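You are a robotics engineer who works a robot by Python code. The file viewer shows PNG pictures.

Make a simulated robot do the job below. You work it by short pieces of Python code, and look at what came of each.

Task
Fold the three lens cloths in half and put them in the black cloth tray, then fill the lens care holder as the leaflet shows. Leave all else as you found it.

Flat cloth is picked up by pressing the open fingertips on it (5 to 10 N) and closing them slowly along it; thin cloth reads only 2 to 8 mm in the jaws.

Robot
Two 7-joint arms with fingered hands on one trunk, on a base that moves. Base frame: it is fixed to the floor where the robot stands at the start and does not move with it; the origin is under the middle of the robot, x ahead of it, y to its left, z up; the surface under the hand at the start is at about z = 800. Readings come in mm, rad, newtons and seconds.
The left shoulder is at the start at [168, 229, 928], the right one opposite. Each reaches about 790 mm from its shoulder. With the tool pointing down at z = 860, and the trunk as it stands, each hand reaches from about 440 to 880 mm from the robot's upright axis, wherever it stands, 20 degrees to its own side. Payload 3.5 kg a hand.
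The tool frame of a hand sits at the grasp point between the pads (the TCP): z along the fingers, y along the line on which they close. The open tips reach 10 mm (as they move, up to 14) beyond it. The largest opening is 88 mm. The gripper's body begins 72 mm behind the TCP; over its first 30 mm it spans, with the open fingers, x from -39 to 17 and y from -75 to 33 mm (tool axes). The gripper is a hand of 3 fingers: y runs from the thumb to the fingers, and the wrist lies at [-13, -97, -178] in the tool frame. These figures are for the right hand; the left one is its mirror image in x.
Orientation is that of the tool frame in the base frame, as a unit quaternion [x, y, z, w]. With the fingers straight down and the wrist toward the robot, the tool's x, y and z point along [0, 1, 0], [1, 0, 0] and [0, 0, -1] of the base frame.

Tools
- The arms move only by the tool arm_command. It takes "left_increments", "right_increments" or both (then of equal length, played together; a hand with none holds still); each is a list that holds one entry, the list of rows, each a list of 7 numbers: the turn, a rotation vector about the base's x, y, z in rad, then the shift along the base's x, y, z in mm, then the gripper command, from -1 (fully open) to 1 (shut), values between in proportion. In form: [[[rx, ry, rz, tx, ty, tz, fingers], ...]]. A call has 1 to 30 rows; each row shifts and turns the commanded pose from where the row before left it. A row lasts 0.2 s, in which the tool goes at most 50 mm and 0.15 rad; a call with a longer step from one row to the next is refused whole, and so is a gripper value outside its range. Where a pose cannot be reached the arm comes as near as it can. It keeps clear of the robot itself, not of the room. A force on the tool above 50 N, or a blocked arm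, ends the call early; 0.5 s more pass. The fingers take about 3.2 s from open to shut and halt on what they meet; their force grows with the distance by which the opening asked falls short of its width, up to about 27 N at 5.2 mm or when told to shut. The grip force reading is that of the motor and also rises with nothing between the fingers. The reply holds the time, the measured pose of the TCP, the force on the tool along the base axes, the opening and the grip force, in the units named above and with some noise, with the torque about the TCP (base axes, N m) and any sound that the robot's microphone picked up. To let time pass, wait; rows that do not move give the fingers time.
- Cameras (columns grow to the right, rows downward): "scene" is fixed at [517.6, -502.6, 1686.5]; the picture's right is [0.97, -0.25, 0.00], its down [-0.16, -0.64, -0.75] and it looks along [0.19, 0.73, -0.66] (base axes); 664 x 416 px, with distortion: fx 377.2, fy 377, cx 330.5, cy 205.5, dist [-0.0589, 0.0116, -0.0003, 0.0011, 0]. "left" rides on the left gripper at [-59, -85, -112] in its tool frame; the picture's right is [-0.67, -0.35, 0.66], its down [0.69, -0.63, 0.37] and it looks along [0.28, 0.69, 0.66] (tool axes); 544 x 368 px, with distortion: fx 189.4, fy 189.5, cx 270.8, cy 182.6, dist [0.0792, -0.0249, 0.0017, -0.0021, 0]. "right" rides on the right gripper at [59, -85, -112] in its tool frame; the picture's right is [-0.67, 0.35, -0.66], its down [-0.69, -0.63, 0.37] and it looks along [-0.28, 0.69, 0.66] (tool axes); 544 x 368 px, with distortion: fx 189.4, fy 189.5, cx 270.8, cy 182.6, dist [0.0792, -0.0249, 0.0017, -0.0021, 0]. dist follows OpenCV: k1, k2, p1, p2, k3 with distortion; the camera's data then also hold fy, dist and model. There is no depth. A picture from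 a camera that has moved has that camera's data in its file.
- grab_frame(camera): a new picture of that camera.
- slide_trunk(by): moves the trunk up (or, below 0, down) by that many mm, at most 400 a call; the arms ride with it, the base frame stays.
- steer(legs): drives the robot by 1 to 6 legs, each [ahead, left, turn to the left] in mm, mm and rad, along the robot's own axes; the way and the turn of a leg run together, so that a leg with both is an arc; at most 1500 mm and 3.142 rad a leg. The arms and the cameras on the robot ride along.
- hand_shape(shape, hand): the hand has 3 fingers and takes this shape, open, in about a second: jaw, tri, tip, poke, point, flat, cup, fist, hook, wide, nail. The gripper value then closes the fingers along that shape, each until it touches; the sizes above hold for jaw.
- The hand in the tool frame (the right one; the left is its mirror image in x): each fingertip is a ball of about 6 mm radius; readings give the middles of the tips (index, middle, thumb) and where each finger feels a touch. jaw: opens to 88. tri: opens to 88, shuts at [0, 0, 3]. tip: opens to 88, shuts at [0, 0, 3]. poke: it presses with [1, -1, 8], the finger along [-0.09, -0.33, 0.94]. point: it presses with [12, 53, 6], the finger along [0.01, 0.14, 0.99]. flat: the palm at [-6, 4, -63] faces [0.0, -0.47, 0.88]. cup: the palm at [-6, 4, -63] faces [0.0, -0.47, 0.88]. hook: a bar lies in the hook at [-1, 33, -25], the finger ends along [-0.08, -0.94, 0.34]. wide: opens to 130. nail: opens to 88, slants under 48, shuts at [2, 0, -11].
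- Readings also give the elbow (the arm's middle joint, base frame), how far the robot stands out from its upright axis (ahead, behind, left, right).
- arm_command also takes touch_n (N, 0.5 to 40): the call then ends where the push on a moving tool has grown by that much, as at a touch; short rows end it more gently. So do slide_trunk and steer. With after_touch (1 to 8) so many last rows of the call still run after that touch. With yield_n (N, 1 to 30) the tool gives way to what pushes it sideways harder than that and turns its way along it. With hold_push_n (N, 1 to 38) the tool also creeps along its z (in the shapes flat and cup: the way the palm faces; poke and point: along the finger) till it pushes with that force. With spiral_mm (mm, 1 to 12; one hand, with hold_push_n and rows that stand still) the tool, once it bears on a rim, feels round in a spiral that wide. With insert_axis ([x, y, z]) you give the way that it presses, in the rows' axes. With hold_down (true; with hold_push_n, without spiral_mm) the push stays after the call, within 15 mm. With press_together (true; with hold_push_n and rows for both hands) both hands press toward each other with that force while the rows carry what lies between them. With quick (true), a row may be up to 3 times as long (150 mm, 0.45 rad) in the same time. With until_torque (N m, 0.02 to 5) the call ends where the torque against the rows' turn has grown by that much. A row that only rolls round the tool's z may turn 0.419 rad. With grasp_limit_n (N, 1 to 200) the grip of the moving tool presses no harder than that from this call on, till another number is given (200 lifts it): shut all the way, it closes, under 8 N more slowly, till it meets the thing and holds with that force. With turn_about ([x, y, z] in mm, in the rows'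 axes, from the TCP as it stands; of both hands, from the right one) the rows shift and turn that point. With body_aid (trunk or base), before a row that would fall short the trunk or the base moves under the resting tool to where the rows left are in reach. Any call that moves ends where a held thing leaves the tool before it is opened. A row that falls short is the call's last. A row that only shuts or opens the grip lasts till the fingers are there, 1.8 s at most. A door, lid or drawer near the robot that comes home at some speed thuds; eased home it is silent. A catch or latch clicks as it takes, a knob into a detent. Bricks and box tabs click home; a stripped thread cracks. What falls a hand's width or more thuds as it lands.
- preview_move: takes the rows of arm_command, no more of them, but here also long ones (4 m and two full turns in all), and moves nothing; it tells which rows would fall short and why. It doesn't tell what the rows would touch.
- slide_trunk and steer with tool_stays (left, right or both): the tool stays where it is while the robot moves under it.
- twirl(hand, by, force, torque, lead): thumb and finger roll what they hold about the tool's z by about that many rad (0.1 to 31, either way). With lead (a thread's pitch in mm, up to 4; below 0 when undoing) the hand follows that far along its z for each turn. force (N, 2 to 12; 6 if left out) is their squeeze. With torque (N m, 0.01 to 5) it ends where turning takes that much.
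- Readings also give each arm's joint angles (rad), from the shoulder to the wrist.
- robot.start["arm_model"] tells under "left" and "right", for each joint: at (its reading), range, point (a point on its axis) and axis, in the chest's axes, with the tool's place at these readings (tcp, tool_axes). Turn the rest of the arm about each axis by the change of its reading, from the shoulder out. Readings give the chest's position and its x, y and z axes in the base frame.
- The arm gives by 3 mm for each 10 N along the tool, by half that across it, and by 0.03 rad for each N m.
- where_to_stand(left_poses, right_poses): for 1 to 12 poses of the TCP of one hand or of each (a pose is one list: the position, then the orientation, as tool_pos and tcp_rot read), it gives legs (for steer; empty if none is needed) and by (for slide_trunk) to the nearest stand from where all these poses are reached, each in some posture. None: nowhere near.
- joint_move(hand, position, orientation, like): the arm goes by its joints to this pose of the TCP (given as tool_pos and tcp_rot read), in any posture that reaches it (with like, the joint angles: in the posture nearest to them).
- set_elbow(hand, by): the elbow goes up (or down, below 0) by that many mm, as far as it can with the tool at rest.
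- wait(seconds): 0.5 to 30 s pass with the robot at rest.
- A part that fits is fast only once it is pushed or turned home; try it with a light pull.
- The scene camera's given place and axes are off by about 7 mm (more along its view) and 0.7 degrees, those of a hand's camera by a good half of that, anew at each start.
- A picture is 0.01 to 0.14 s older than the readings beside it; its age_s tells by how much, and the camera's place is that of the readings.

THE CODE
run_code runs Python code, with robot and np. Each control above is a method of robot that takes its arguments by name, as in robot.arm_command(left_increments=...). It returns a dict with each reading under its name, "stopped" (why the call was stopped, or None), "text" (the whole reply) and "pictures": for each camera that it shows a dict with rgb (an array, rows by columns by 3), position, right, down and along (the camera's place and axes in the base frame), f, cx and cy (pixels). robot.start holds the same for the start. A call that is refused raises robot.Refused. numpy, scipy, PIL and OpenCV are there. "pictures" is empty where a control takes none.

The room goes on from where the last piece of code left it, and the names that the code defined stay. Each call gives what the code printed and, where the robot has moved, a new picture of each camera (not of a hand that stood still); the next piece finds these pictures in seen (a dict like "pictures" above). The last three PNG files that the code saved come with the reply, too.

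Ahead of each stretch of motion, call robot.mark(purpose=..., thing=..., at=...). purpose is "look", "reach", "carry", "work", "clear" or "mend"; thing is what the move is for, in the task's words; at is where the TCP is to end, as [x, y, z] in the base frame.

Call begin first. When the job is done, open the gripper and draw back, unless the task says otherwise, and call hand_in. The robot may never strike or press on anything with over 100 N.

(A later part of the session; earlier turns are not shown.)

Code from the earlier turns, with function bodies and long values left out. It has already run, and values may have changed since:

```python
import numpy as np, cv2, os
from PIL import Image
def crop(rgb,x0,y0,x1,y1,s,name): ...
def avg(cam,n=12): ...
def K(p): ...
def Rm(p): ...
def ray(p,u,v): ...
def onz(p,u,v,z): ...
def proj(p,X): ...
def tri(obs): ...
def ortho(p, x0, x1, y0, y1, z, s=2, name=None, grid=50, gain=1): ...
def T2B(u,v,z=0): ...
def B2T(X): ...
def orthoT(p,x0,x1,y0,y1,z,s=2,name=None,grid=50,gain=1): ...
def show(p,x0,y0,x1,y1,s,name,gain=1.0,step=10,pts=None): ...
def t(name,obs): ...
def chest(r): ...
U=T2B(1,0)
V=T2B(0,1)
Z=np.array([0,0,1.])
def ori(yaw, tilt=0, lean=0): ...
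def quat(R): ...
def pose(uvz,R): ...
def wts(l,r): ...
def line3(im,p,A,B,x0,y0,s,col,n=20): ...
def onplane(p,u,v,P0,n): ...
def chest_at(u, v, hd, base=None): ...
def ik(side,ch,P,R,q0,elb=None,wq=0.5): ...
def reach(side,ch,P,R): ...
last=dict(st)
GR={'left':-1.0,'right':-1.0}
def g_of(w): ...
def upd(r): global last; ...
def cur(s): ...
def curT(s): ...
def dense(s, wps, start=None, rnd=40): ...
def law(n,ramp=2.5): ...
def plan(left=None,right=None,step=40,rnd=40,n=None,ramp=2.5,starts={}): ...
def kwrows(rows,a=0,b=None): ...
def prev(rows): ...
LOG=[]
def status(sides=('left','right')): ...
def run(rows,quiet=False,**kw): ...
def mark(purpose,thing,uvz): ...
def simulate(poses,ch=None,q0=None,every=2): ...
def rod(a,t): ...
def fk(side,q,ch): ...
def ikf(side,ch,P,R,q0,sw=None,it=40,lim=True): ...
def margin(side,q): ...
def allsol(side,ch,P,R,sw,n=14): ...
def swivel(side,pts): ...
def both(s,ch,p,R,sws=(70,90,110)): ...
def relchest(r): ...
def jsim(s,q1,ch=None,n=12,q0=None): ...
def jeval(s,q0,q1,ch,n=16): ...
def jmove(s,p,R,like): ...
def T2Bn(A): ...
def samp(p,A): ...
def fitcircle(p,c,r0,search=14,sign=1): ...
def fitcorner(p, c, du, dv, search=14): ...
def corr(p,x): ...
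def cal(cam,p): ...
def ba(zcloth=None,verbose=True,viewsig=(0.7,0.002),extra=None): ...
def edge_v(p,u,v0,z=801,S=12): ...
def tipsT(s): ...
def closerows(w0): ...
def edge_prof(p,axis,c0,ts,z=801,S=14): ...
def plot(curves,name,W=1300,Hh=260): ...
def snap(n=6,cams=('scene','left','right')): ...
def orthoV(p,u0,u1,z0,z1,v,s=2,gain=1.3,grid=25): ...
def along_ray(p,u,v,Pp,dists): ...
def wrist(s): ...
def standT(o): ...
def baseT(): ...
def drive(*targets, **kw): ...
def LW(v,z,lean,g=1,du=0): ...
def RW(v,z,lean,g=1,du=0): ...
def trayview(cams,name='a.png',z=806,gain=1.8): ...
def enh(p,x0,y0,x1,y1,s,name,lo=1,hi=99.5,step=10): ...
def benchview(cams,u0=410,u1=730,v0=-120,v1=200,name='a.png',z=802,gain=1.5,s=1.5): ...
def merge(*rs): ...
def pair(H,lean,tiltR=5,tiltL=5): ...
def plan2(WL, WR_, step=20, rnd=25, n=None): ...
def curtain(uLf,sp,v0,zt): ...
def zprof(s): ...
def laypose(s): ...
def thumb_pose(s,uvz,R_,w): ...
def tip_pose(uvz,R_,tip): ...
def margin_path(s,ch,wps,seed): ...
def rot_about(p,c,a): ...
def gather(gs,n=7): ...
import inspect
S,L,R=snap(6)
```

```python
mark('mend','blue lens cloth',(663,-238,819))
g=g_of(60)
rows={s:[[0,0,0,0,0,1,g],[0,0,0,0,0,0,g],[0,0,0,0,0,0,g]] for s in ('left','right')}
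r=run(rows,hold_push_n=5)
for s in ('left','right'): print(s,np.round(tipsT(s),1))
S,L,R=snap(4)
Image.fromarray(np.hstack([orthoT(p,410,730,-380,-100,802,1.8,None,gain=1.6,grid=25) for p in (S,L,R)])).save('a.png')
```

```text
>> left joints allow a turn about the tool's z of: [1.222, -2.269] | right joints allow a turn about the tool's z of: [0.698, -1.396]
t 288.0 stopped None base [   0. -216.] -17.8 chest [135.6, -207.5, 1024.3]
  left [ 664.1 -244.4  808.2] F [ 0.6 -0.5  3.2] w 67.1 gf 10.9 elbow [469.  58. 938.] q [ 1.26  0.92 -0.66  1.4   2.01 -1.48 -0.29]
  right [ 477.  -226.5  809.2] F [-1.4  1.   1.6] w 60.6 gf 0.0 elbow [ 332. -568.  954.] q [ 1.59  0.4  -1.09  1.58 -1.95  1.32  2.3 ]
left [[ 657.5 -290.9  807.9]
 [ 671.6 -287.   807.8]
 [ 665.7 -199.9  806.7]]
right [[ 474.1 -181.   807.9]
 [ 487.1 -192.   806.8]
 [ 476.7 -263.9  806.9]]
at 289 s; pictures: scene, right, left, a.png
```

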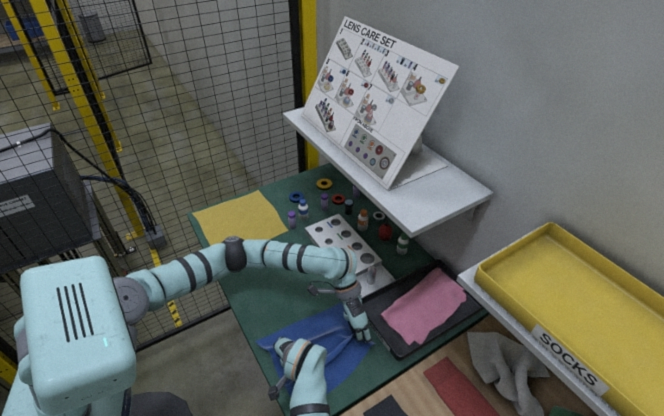

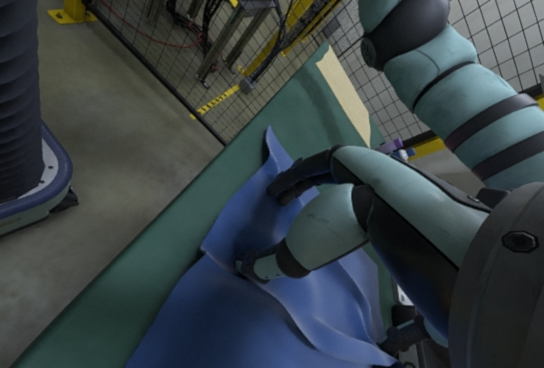

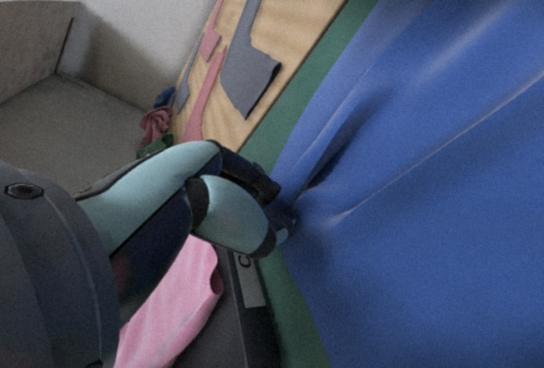

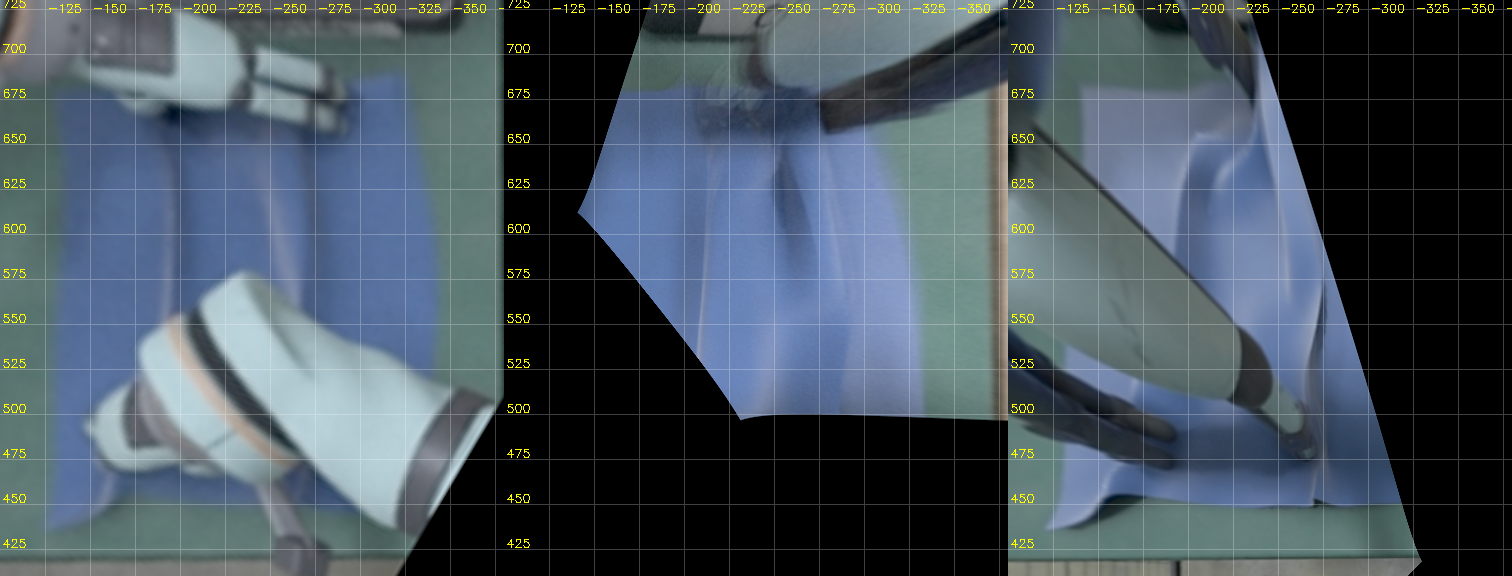

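```python
S,L,R=snap(6)
Image.fromarray(np.hstack([orthoT(p,410,730,-380,-100,802,1.8,None,gain=1.6,grid=25) for p in (S,L,R)])).save('a.png')
Image.fromarray(np.clip(np.hstack([L['rgb'][:,150:],R['rgb'][:,100:494]])*1.5,0,255).astype(np.uint8)).resize((1576,736)).save('b.png')
```

```text
at 289 s; pictures: a.png, b.png
```

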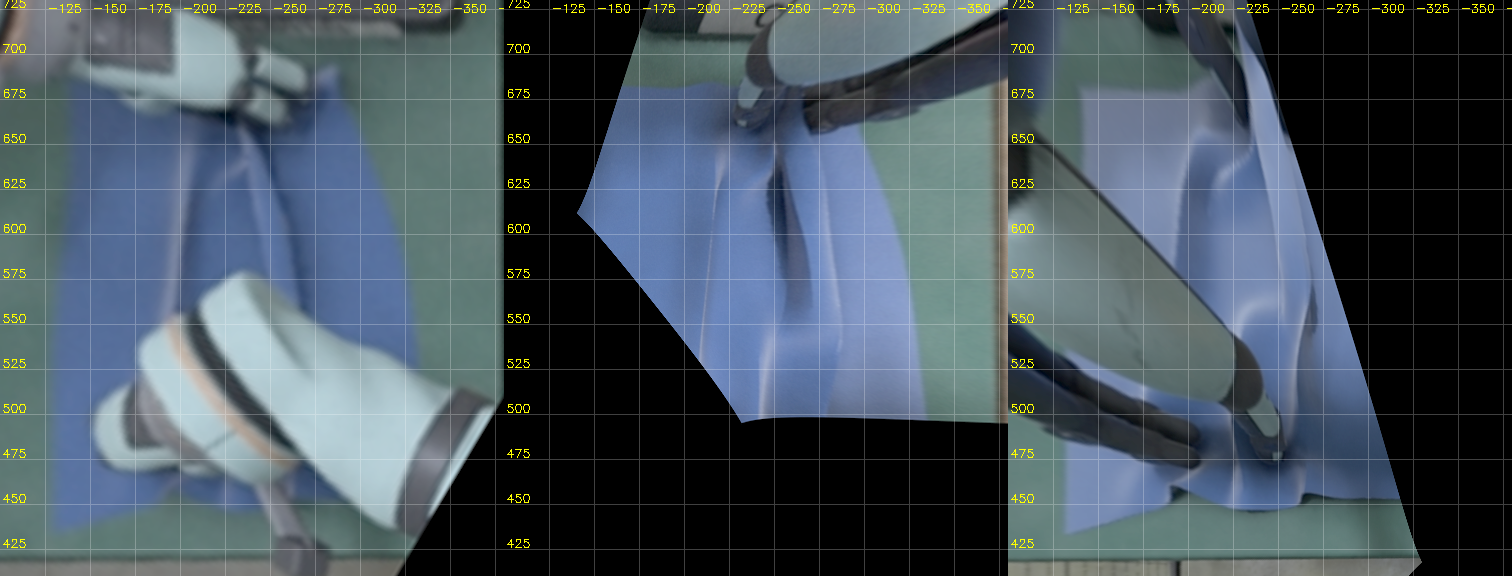

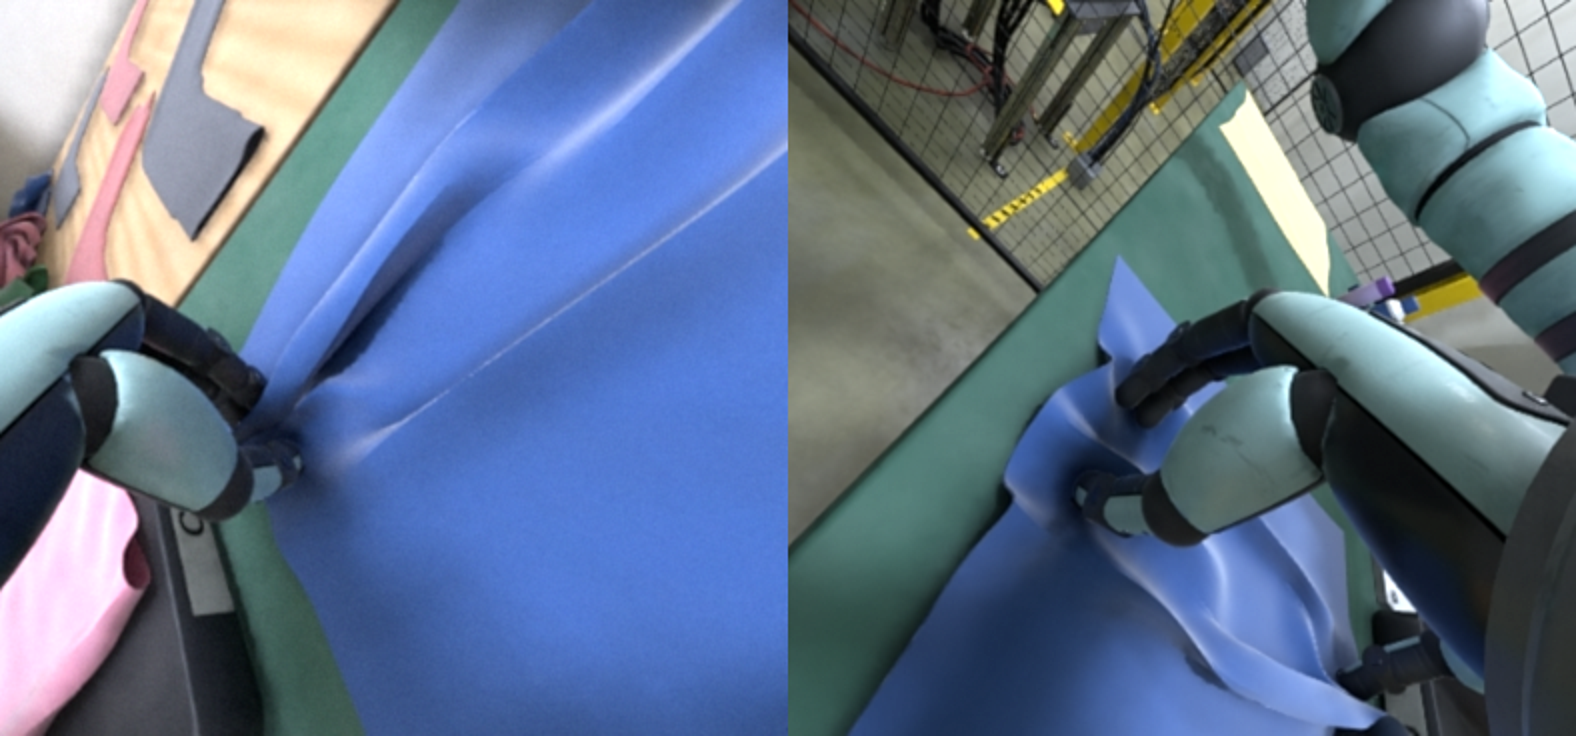

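```python
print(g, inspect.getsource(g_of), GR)
print(LOG[-1]['text'])
r=upd(robot.wait(seconds=0.5)); status()
for s in ('left','right'): print(s,np.round(tipsT(s),1))
```

```text
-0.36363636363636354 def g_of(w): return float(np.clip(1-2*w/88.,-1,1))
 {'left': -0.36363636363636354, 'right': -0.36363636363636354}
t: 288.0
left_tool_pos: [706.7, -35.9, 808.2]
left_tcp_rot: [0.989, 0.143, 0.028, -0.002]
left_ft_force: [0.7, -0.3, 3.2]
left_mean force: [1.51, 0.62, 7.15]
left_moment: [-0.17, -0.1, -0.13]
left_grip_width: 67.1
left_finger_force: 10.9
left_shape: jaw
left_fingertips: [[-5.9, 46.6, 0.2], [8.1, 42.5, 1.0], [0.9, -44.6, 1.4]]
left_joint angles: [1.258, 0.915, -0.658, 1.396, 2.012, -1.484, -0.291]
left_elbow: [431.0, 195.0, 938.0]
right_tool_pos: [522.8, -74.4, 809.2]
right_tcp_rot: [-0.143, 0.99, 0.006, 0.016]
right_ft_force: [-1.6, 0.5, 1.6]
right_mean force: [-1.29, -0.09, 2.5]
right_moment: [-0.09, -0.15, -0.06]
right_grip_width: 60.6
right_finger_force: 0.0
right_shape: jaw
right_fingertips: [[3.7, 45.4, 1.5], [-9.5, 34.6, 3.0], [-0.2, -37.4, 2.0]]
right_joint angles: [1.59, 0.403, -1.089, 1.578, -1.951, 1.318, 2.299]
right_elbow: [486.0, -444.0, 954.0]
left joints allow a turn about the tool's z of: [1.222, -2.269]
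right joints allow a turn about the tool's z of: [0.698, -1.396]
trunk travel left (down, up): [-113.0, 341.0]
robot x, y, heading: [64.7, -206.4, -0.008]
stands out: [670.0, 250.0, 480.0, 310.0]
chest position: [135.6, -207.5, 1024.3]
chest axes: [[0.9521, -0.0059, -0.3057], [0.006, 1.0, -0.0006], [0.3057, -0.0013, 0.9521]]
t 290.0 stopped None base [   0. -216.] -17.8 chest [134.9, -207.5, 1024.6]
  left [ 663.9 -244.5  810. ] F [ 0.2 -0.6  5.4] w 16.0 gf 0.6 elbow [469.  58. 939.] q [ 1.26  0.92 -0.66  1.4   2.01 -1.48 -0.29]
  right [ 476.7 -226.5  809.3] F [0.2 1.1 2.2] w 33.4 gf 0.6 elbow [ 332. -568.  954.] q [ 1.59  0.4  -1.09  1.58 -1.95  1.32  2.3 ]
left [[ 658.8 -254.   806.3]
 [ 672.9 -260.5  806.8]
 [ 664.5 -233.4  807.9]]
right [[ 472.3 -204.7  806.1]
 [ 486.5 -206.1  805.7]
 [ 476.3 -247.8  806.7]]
at 290 s; pictures: scene, right, left
```

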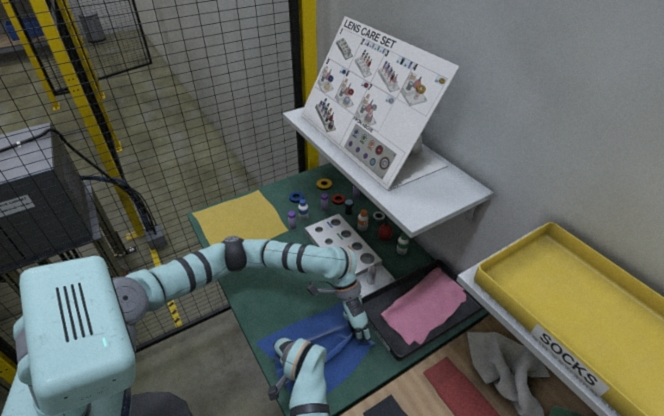

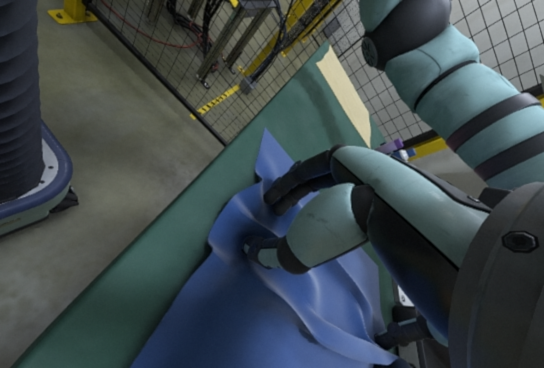

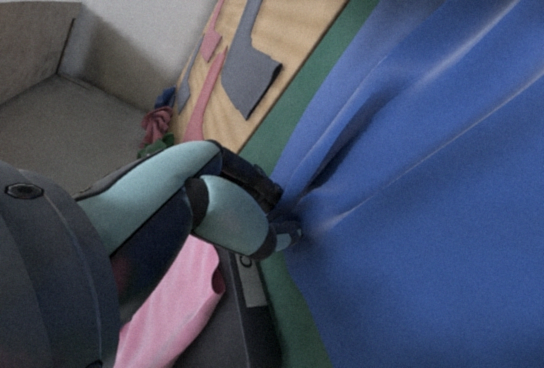

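```python
S,L,R=snap(6)
Image.fromarray(np.hstack([orthoT(p,410,730,-380,-100,802,1.8,None,gain=1.6,grid=25) for p in (S,L,R)])).save('a.png')
```

```text
at 290 s; pictures: a.png
```

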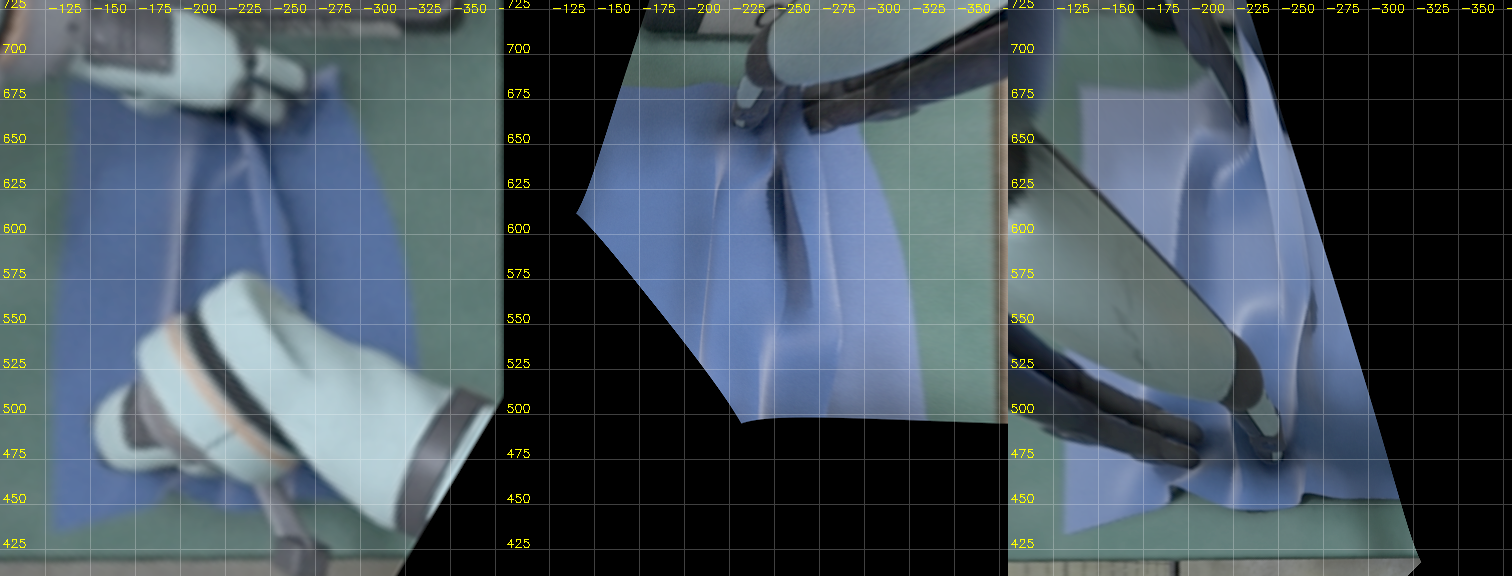

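```python
RL=ori(-90,2,12); RR=ori(90,2,12); w=66; g=g_of(w); g0=GR['left']
pl=thumb_pose('left',(660,-157,811),RL,w); pr_=thumb_pose('right',(458,-150,811),RR,w)
cl,cr=curT('left'),curT('right')
WL=[((cl[0],cl[1],840),cur('left')[1],g0),((pl[0],pl[1],842),RL,g),(tuple(pl),RL,g)]
WR_=[((cr[0],cr[1],840),cur('right')[1],g0),((pr_[0],pr_[1],842),RR,g),(tuple(pr_),RR,g)]
rows,poses=plan2(WL,WR_,step=20,rnd=14)
print(pl,pr_)
o=prev(rows)
if 'every row' in o['text']:
    mark('mend','blue lens cloth',pl)
    r=run(rows)
    for s in ('left','right'): print(s,np.round(tipsT(s),1))
    S,L,R=snap(4)
    Image.fromarray(np.hstack([orthoT(p,410,730,-380,-100,802,1.8,None,gain=1.6,grid=25) for p in (S,L,R)])).save('a.png')
```

```text
[ 659.6109769  -195.01309516  822.14016417] [ 457.6109769  -111.98690484  822.14016417]
preview: 11 rows every row is in reach
left fingertips at the last pose, as now bent (base frame): [[686.0, -2.0, 818.0], [701.0, -2.0, 820.0], [685.0, 20.0, 815.0]]
right fingertips at the last pose, as now bent (base frame): [[460.0, 50.0, 822.0], [473.0, 52.0, 822.0], [477.0, 11.0, 814.0]]
   >> left joints allow a turn about the tool's z of: [1.222, -2.443] | right joints allow a turn about the tool's z of: [0.524, -0.873]
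t 293.2 stopped None base [   0. -216.] -17.8 chest [135.9, -206.4, 1024.5]
  left [ 660.2 -195.5  819.1] F [ 1.4  1.8 -0.7] w 65.5 gf 0.1 elbow [442. 110. 923.] q [ 1.06  1.02 -0.47  1.46  2.19 -1.42 -0.48]
  right [ 458.1 -111.1  821. ] F [-0.3 -0.4 -1. ] w 68.5 gf 0.0 elbow [ 338. -497.  928.] q [ 1.56  0.15 -1.05  1.46 -1.98  1.15  2.4 ]
left [[ 654.8 -233.8  823.2]
 [ 668.5 -234.1  825.2]
 [ 660.9 -156.7  808.3]]
right [[ 453.5  -72.8  824.7]
 [ 466.7  -73.   825.5]
 [ 458.2 -149.7  809.4]]
at 293 s; pictures: scene, right, left, a.png
```

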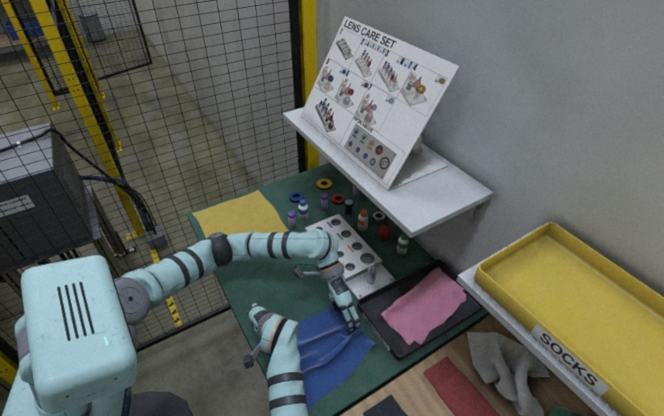

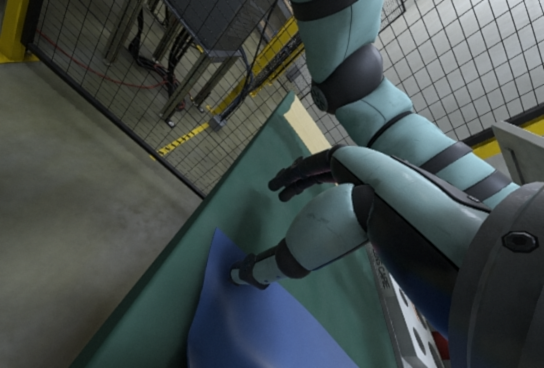

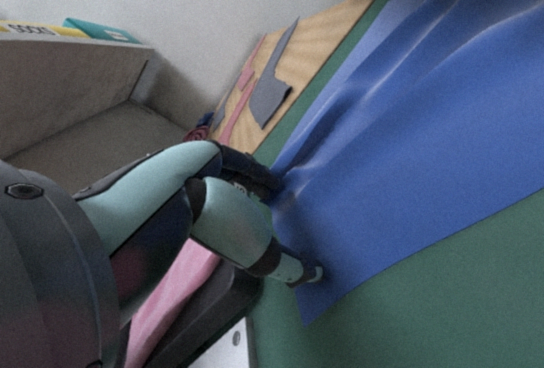

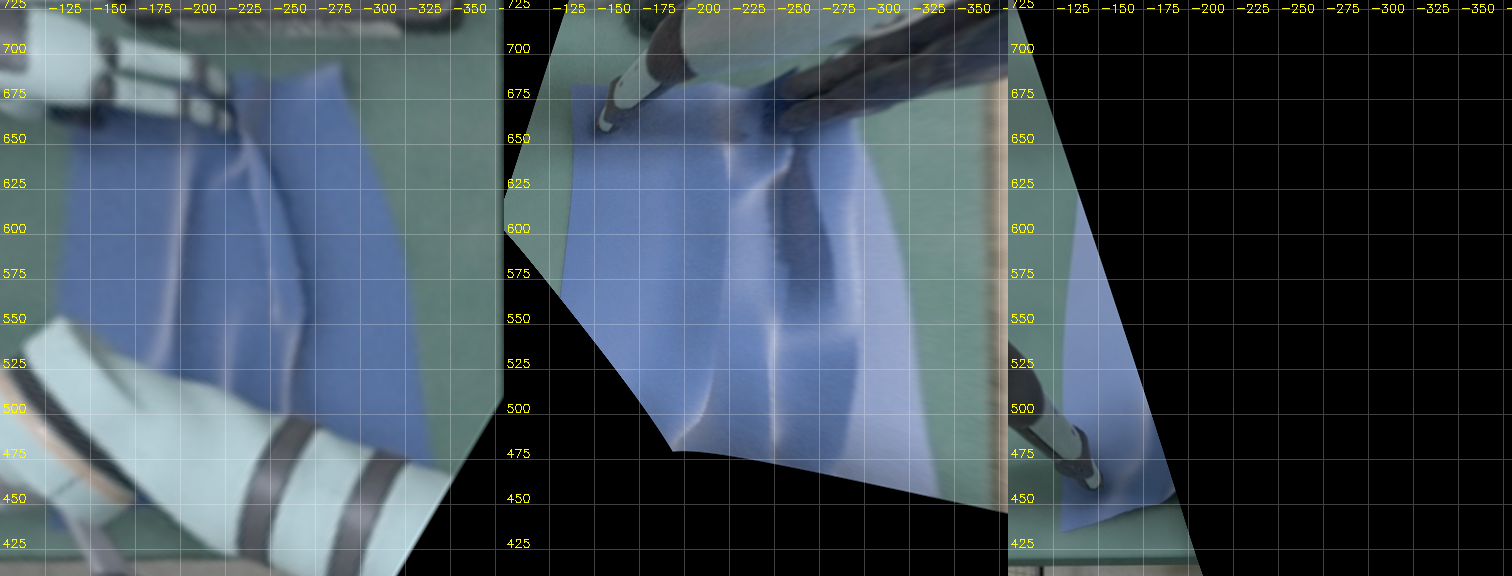

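```python
g=GR['left']
def dragrows(d,n,g,pre=2.0):
    D=d[0]*U+d[1]*V; fr=np.diff(np.r_[0,law(n)])
    return [[0,0,0,0,0,-pre,g],[0,0,0,0,0,0,g],[0,0,0,0,0,0,g]]+[[0,0,0]+[float(a) for a in D*f]+[g] for f in fr]
rows={'left':dragrows((3,138),12,g,2.0),'right':dragrows((2,130),12,g,3.0)}
mark('mend','blue lens cloth',(663,-57,818))
r=run(rows,hold_push_n=6)
for s in ('left','right'): print(s,np.round(tipsT(s),1))
S,L,R=snap(4)
Image.fromarray(np.hstack([orthoT(p,410,730,-310,30,802,1.5,None,gain=1.6,grid=25) for p in (S,L,R)])).save('a.png')
```

```text
>> left joints allow a turn about the tool's z of: [0.873, -2.618] | right joints allow a turn about the tool's z of: [0.349, 0.0] | the right upper arm leant on something, up to 39 N | stops so far: 1 | stopped in row 15 (right hand): the arm was blocked (upper arm on the robot's body); the commanded pose is now the measured one
STOPPED stopped in row 15 (right hand): the arm was blocked (upper arm on the robot's body); the commanded pose is now the measured one
t 296.8 stopped stopped in row 15 (right hand): the arm was blocked (upper arm on the robot's body); the commanded pose is now the measured one base [   0. -216.] -17.8 chest [135.0, -206.4, 1024.3]
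  left [662.8 -66.2 816.2] F [ 0.8 -1.3  1.2] w 66.2 gf 0.0 elbow [403. 171. 938.] q [ 0.86  1.21 -0.3   1.38  2.44 -1.57 -0.68]
  right [459.8  13.9 817.4] F [-1.1 -1.8  0.5] w 67.0 gf 0.0 elbow [ 324. -367.  954.] q [ 1.73 -0.26 -1.03  0.94 -1.95  1.07  2.31]
left [[ 657.3 -104.5  819.9]
 [ 671.1 -104.8  821.9]
 [ 662.9  -19.2  808.5]]
right [[455.3  52.2 821. ]
 [468.2  53.4 822.3]
 [459.  -25.2 806.2]]
at 297 s; pictures: scene, right, left, a.png
```

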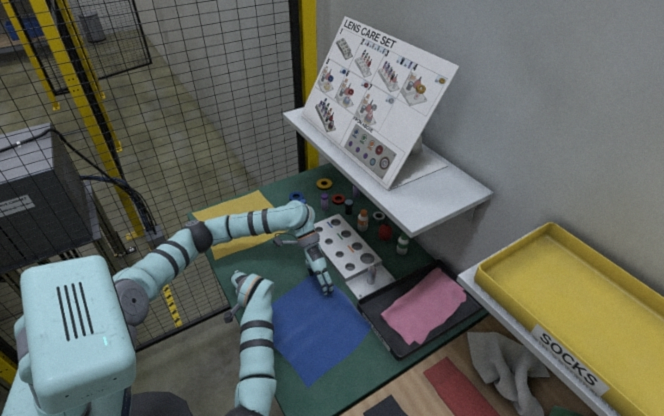

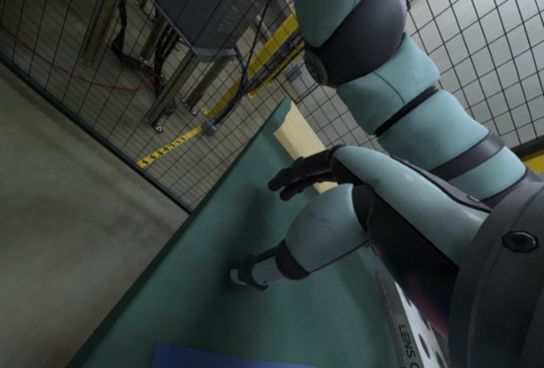

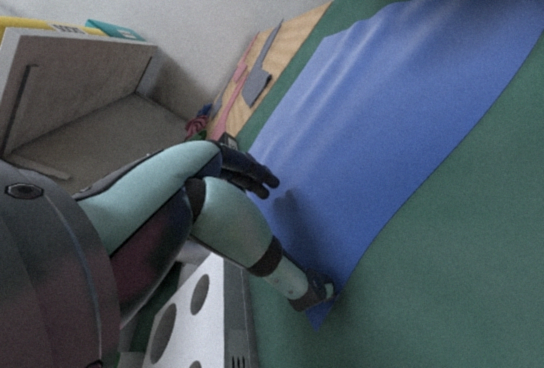

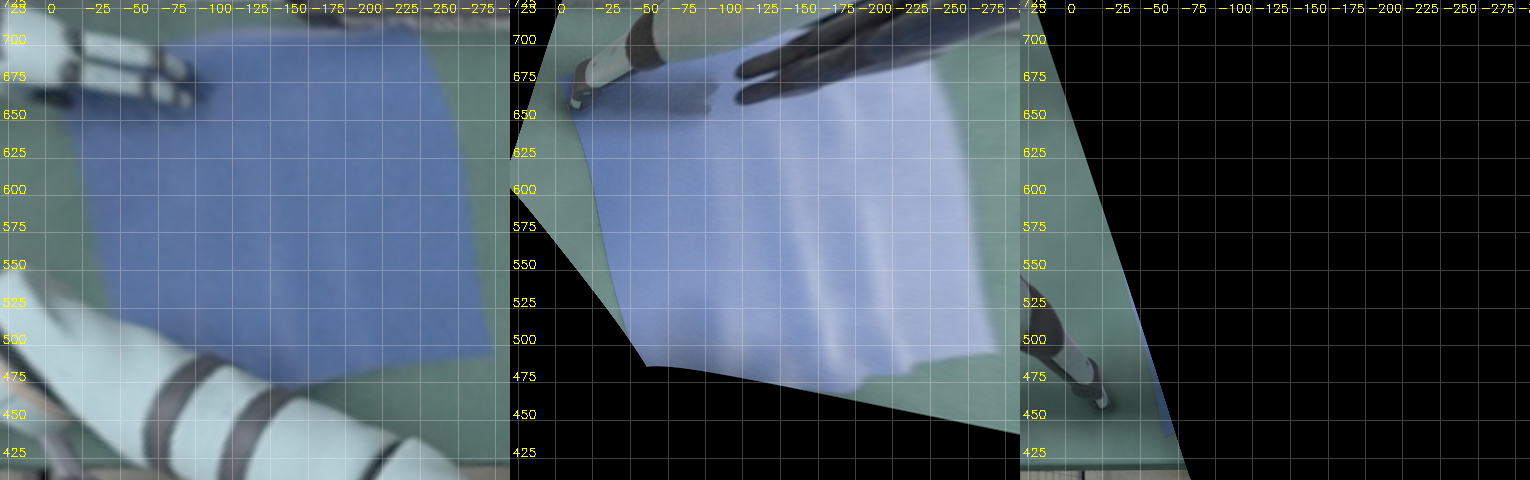

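```python
S,L,R=snap(8)
orthoT(S,410,780,-340,30,802,2.5,'a.png',gain=1.6,grid=25)
show(S,250,250,400,400,6,'b.png',1.6)
show(L,200,0,544,368,3,'c.png',1.6)
```

```text
at 297 s; pictures: a.png, b.png, c.png
```

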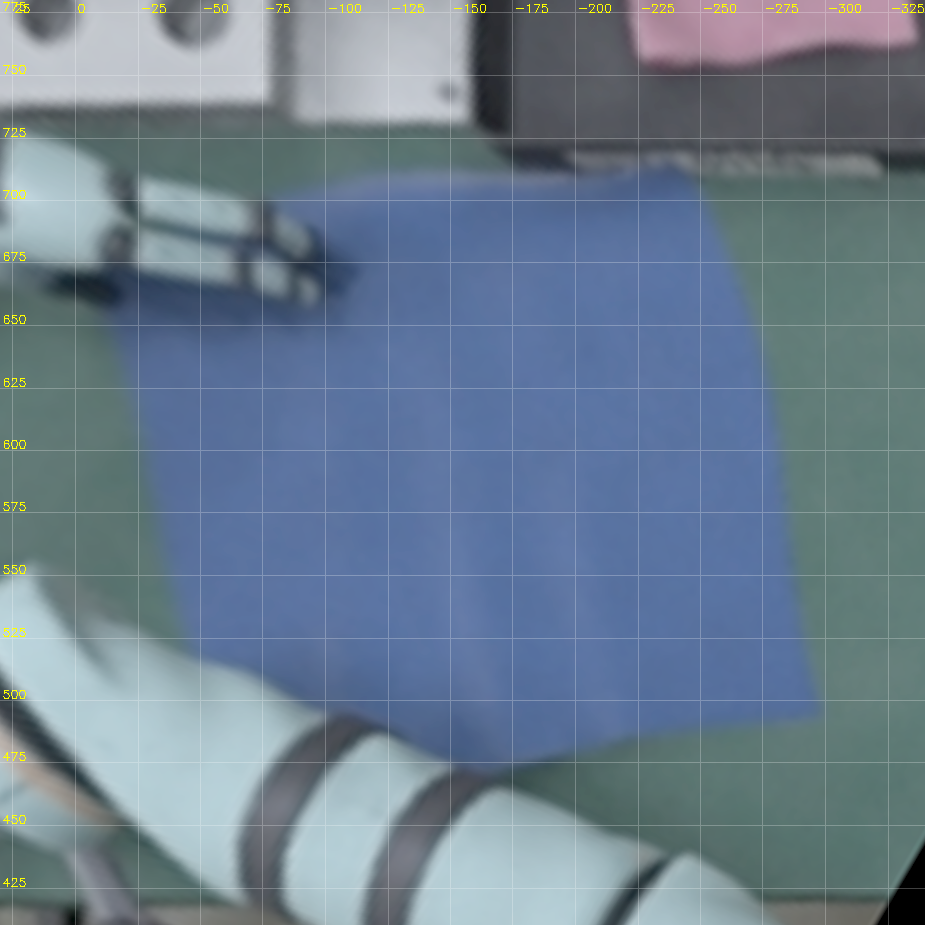

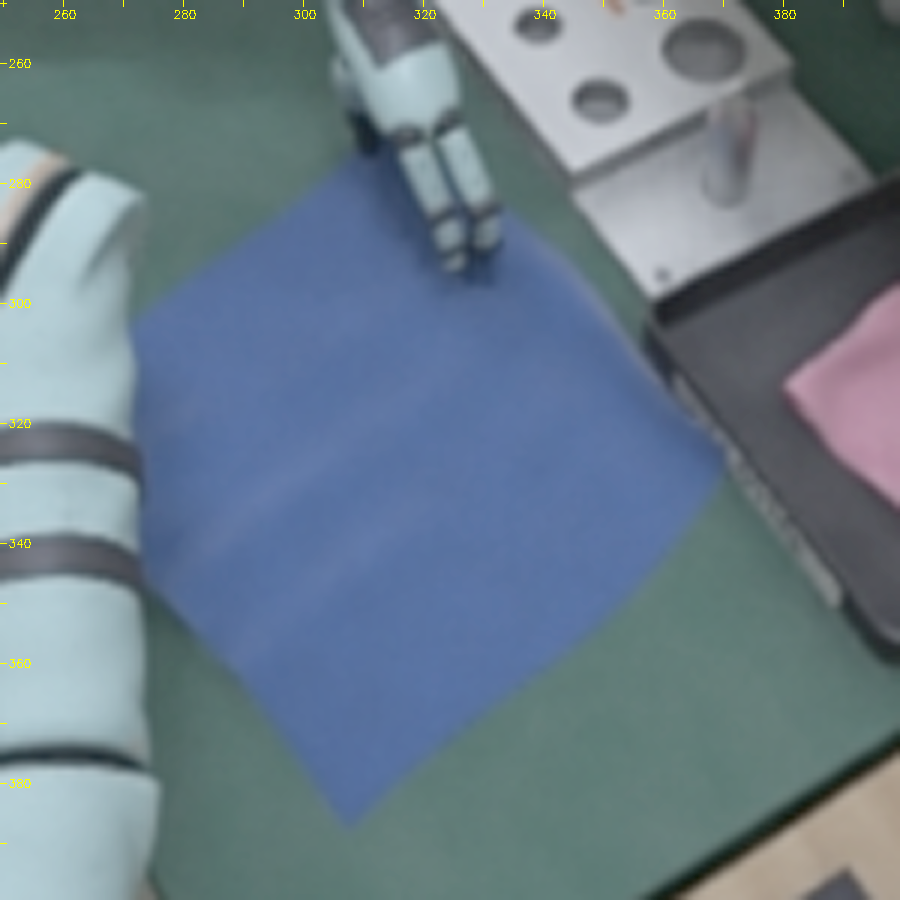

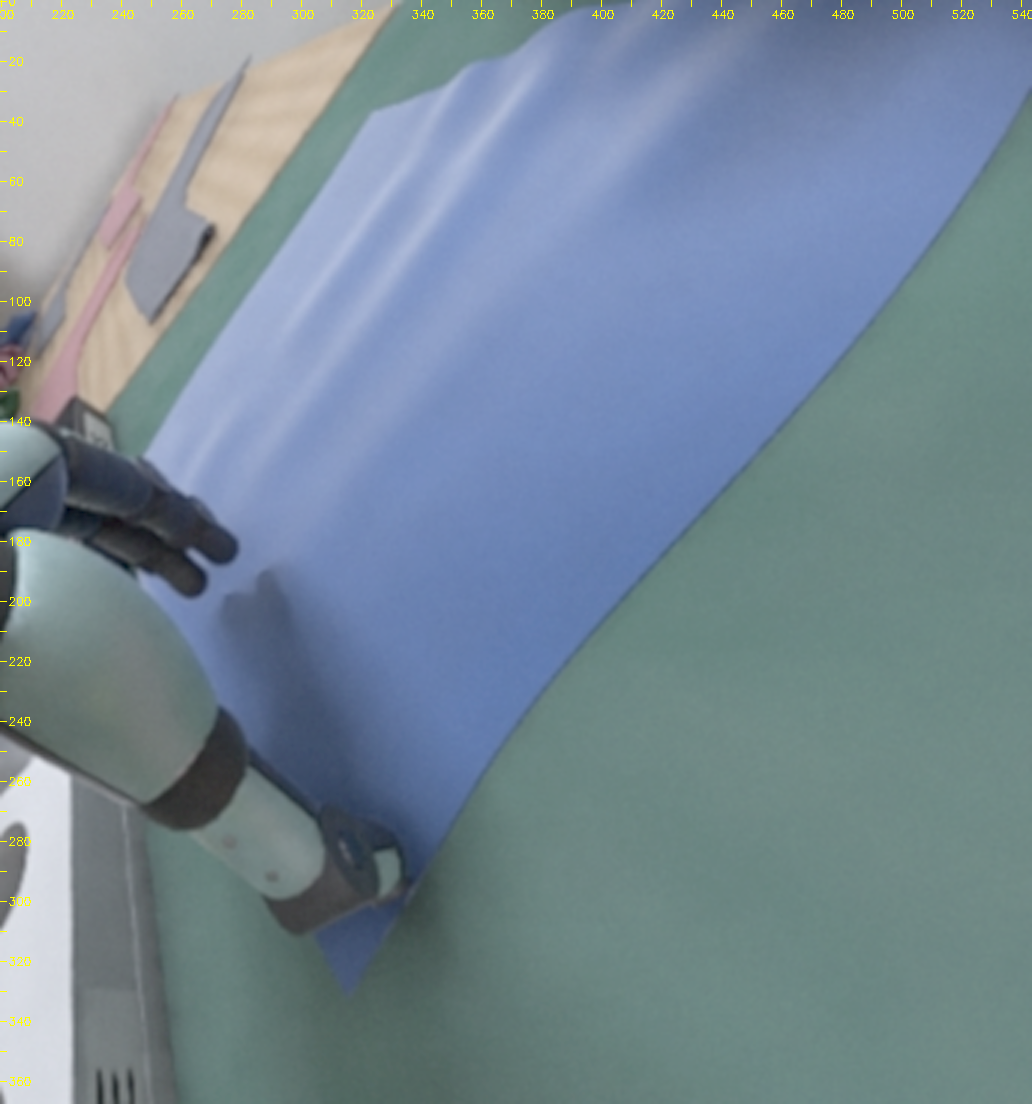

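```python
g=GR['left']
RL=ori(-77,3,0.2); RR=ori(103,2,0.2)
cl,cr=curT('left'),curT('right')
pl=(679,-135,815.5); pr_=(493,-176,816.5)
WL=[((cl[0],cl[1],836),cur('left')[1],g),((pl[0],pl[1],834),RL,g),(pl,RL,g)]
WR_=[((cr[0],cr[1]-12,838),cur('right')[1],g),((pr_[0],pr_[1],838),RR,g),(pr_,RR,g)]
rows,poses=plan2(WL,WR_,step=28,rnd=14)
o=prev(rows); simulate(poses,every=3)
if 'every row' in o['text']:
    mark('reach','blue lens cloth',pl)
    r=run(rows)
    for s in ('left','right'): print(s,np.round(tipsT(s),1))
    S,L,R=snap(4)
    Image.fromarray(np.hstack([orthoT(p,410,750,-320,20,802,1.5,None,gain=1.6,grid=25) for p in (S,L,R)])).save('a.png')
```

```text
preview: 11 rows every row is in reach
left fingertips at the last pose, as now bent (base frame): [[704.0, 37.0, 812.0], [716.0, 44.0, 813.0], [661.0, 116.0, 816.0]]
right fingertips at the last pose, as now bent (base frame): [[500.0, 9.0, 812.0], [512.0, 17.0, 813.0], [543.0, -56.0, 812.0]]
left 0 tcp [663. -66. 823.] err 0.0 elb [406. 168. 939.] wr [671.  63. 979.] [ 0.89  1.21 -0.32  1.36  2.45 -1.59 -0.67]
left 3 tcp [667. -86. 835.] err 0.0 elb [414. 162. 947.] wr [667.  35. 999.] [ 0.95  1.21 -0.37  1.42  2.34 -1.53 -0.53]
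left 6 tcp [ 674. -114.  835.] err 0.0 elb [427. 148. 951.] wr [ 663.   -8. 1007.] [ 1.03  1.18 -0.45  1.47  2.17 -1.47 -0.35]
left 9 tcp [ 679. -135.  822.] err 0.0 elb [436. 133. 948.] wr [ 660.  -39. 1000.] [ 1.08  1.14 -0.52  1.49  2.03 -1.44 -0.22]
left 10 tcp [ 679. -135.  816.] err 0.0 elb [436. 133. 945.] wr [660. -39. 993.] [ 1.07  1.13 -0.52  1.49  2.02 -1.43 -0.23]
right 0 tcp [460.  10. 824.] err 0.0 elb [ 325. -370.  956.] wr [ 468. -121.  979.] [ 1.73 -0.25 -1.02  0.94 -1.94  1.08  2.3 ]
right 3 tcp [469. -49. 838.] err 0.0 elb [ 342. -417.  964.] wr [ 484. -170. 1000.] [ 1.73 -0.08 -1.03  1.1  -1.9   1.21  2.22]
right 6 tcp [ 483. -123.  838.] err 0.0 elb [ 350. -467.  973.] wr [ 506. -228. 1010.] [ 1.73  0.09 -1.06  1.19 -1.83  1.35  2.04]
right 9 tcp [ 493. -176.  824.] err 0.0 elb [ 349. -498.  974.] wr [ 521. -270. 1002.] [ 1.71  0.19 -1.09  1.22 -1.8   1.44  1.89]
right 10 tcp [ 493. -176.  816.] err 0.0 elb [ 349. -498.  970.] wr [ 521. -270.  994.] [ 1.7   0.19 -1.1   1.22 -1.8   1.43  1.89]
   >> left joints allow a turn about the tool's z of: [1.396, -2.269] | right joints allow a turn about the tool's z of: [0.524, -0.524] | stops so far: 1
t 299.6 stopped None base [   0. -216.] -17.8 chest [136.1, -206.4, 1024.2]
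  left [ 678.8 -136.2  815.9] F [ 0.6  1.7 -0.1] w 63.4 gf 0.0 elbow [433. 137. 949.] q [ 1.06  1.16 -0.52  1.52  2.03 -1.4  -0.23]
  right [ 493.  -176.5  816. ] F [-0.5  0.3 -0.4] w 67.0 gf 0.0 elbow [ 354. -506. 1005.] q [ 1.82  0.25 -1.28  1.25 -1.55  1.26  1.92]
left [[ 682.6 -174.8  812.6]
 [ 696.  -172.2  814.7]
 [ 669.7  -97.3  813.6]]
right [[ 480.2 -140.1  812. ]
 [ 492.5 -135.9  812.9]
 [ 501.7 -215.2  813.3]]
at 300 s; pictures: scene, right, left, a.png
```

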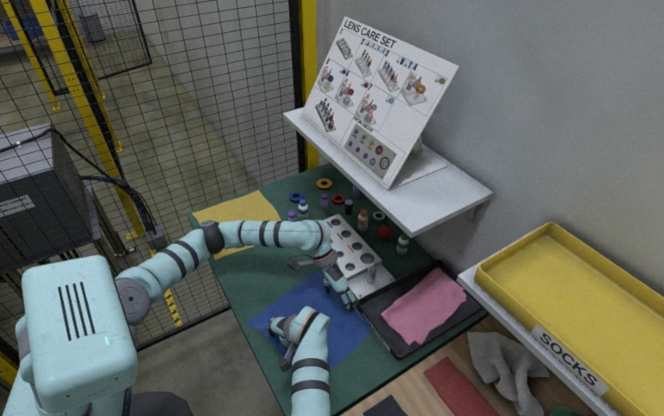

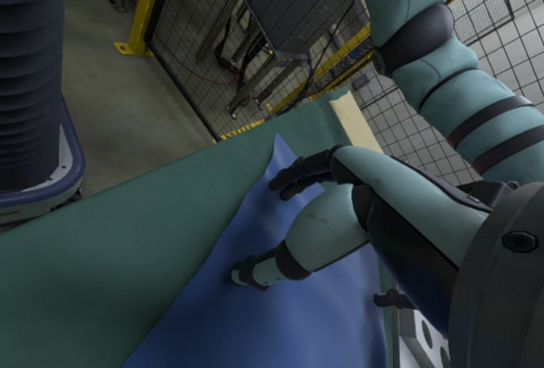

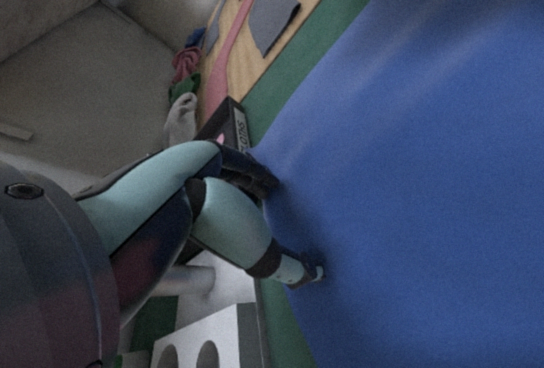

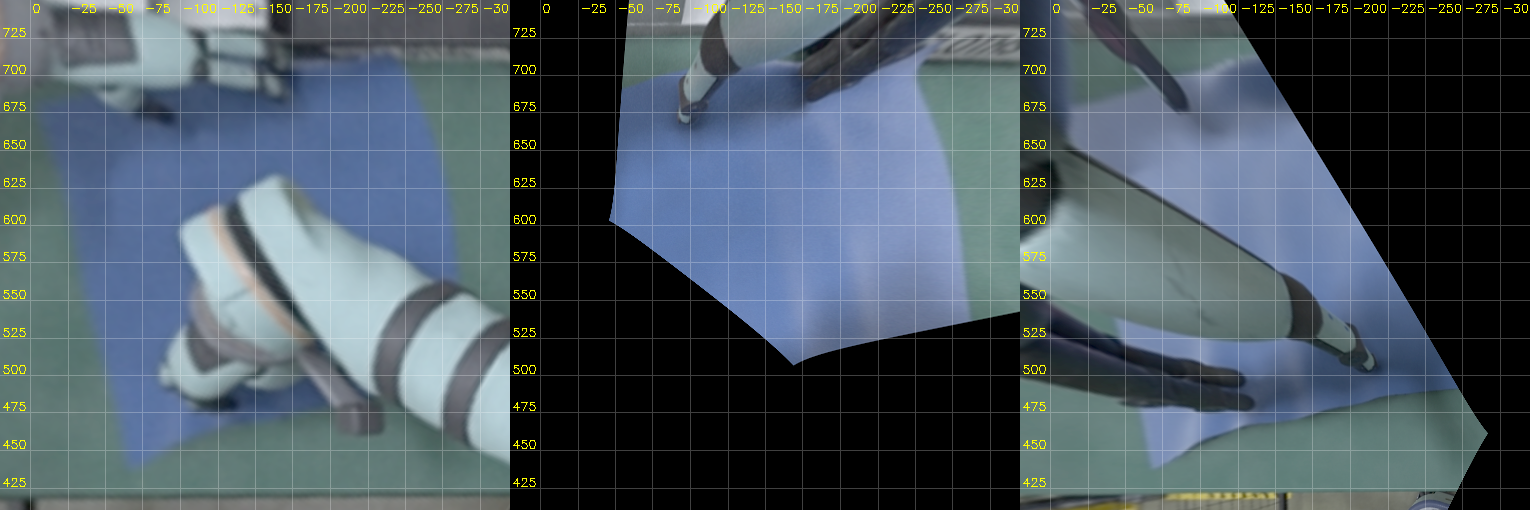

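```python
g=GR['left']
def gather2(sh,g_,n=7):
    rows={s:[[0,0,0]+[float(a) for a in (d[0]*U+d[1]*V+d[2]*Z)]+[g_],[0,0,0,0,0,0,g_],[0,0,0,0,0,0,g_],[0,0,0,0,0,0,1.0],[0,0,0,0,0,0,1.0],[0,0,0,0,0,0,1.0]] for s,d in sh.items()}
    return run(rows,hold_push_n=n)
mark('work','blue lens cloth',(678,-136,810))
r=gather2({'left':(-1,0.5,-5),'right':(4,1,-5)},g)
for s in ('left','right'): print(s,np.round(tipsT(s),1))
S,L,R=snap(4)
Image.fromarray(np.hstack([orthoT(p,410,750,-320,20,802,1.5,None,gain=1.6,grid=25) for p in (S,L,R)])).save('a.png')
```

```text
>> left joints allow a turn about the tool's z of: [1.396, -2.269] | right joints allow a turn about the tool's z of: [0.524, -0.524] | stops so far: 1
t 304.5 stopped None base [   0. -216.] -17.8 chest [133.2, -207.0, 1024.4]
  left [ 677.1 -135.9  809.1] F [0.6 0.6 9.1] w 1.4 gf 27.4 elbow [432. 137. 945.] q [ 1.05  1.15 -0.52  1.51  2.02 -1.39 -0.24]
  right [ 495.8 -173.8  809.7] F [-2.5  2.8  8.7] w 1.4 gf 26.9 elbow [ 353. -500. 1000.] q [ 1.81  0.22 -1.28  1.21 -1.55  1.26  1.89]
left [[ 673.2 -142.2  806.6]
 [ 683.7 -126.7  809.1]
 [ 672.8 -131.9  809.4]]
right [[ 490.7 -170.2  806.4]
 [ 504.2 -170.3  806.1]
 [ 495.8 -181.4  809.4]]
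at 304 s; pictures: scene, right, left, a.png
```

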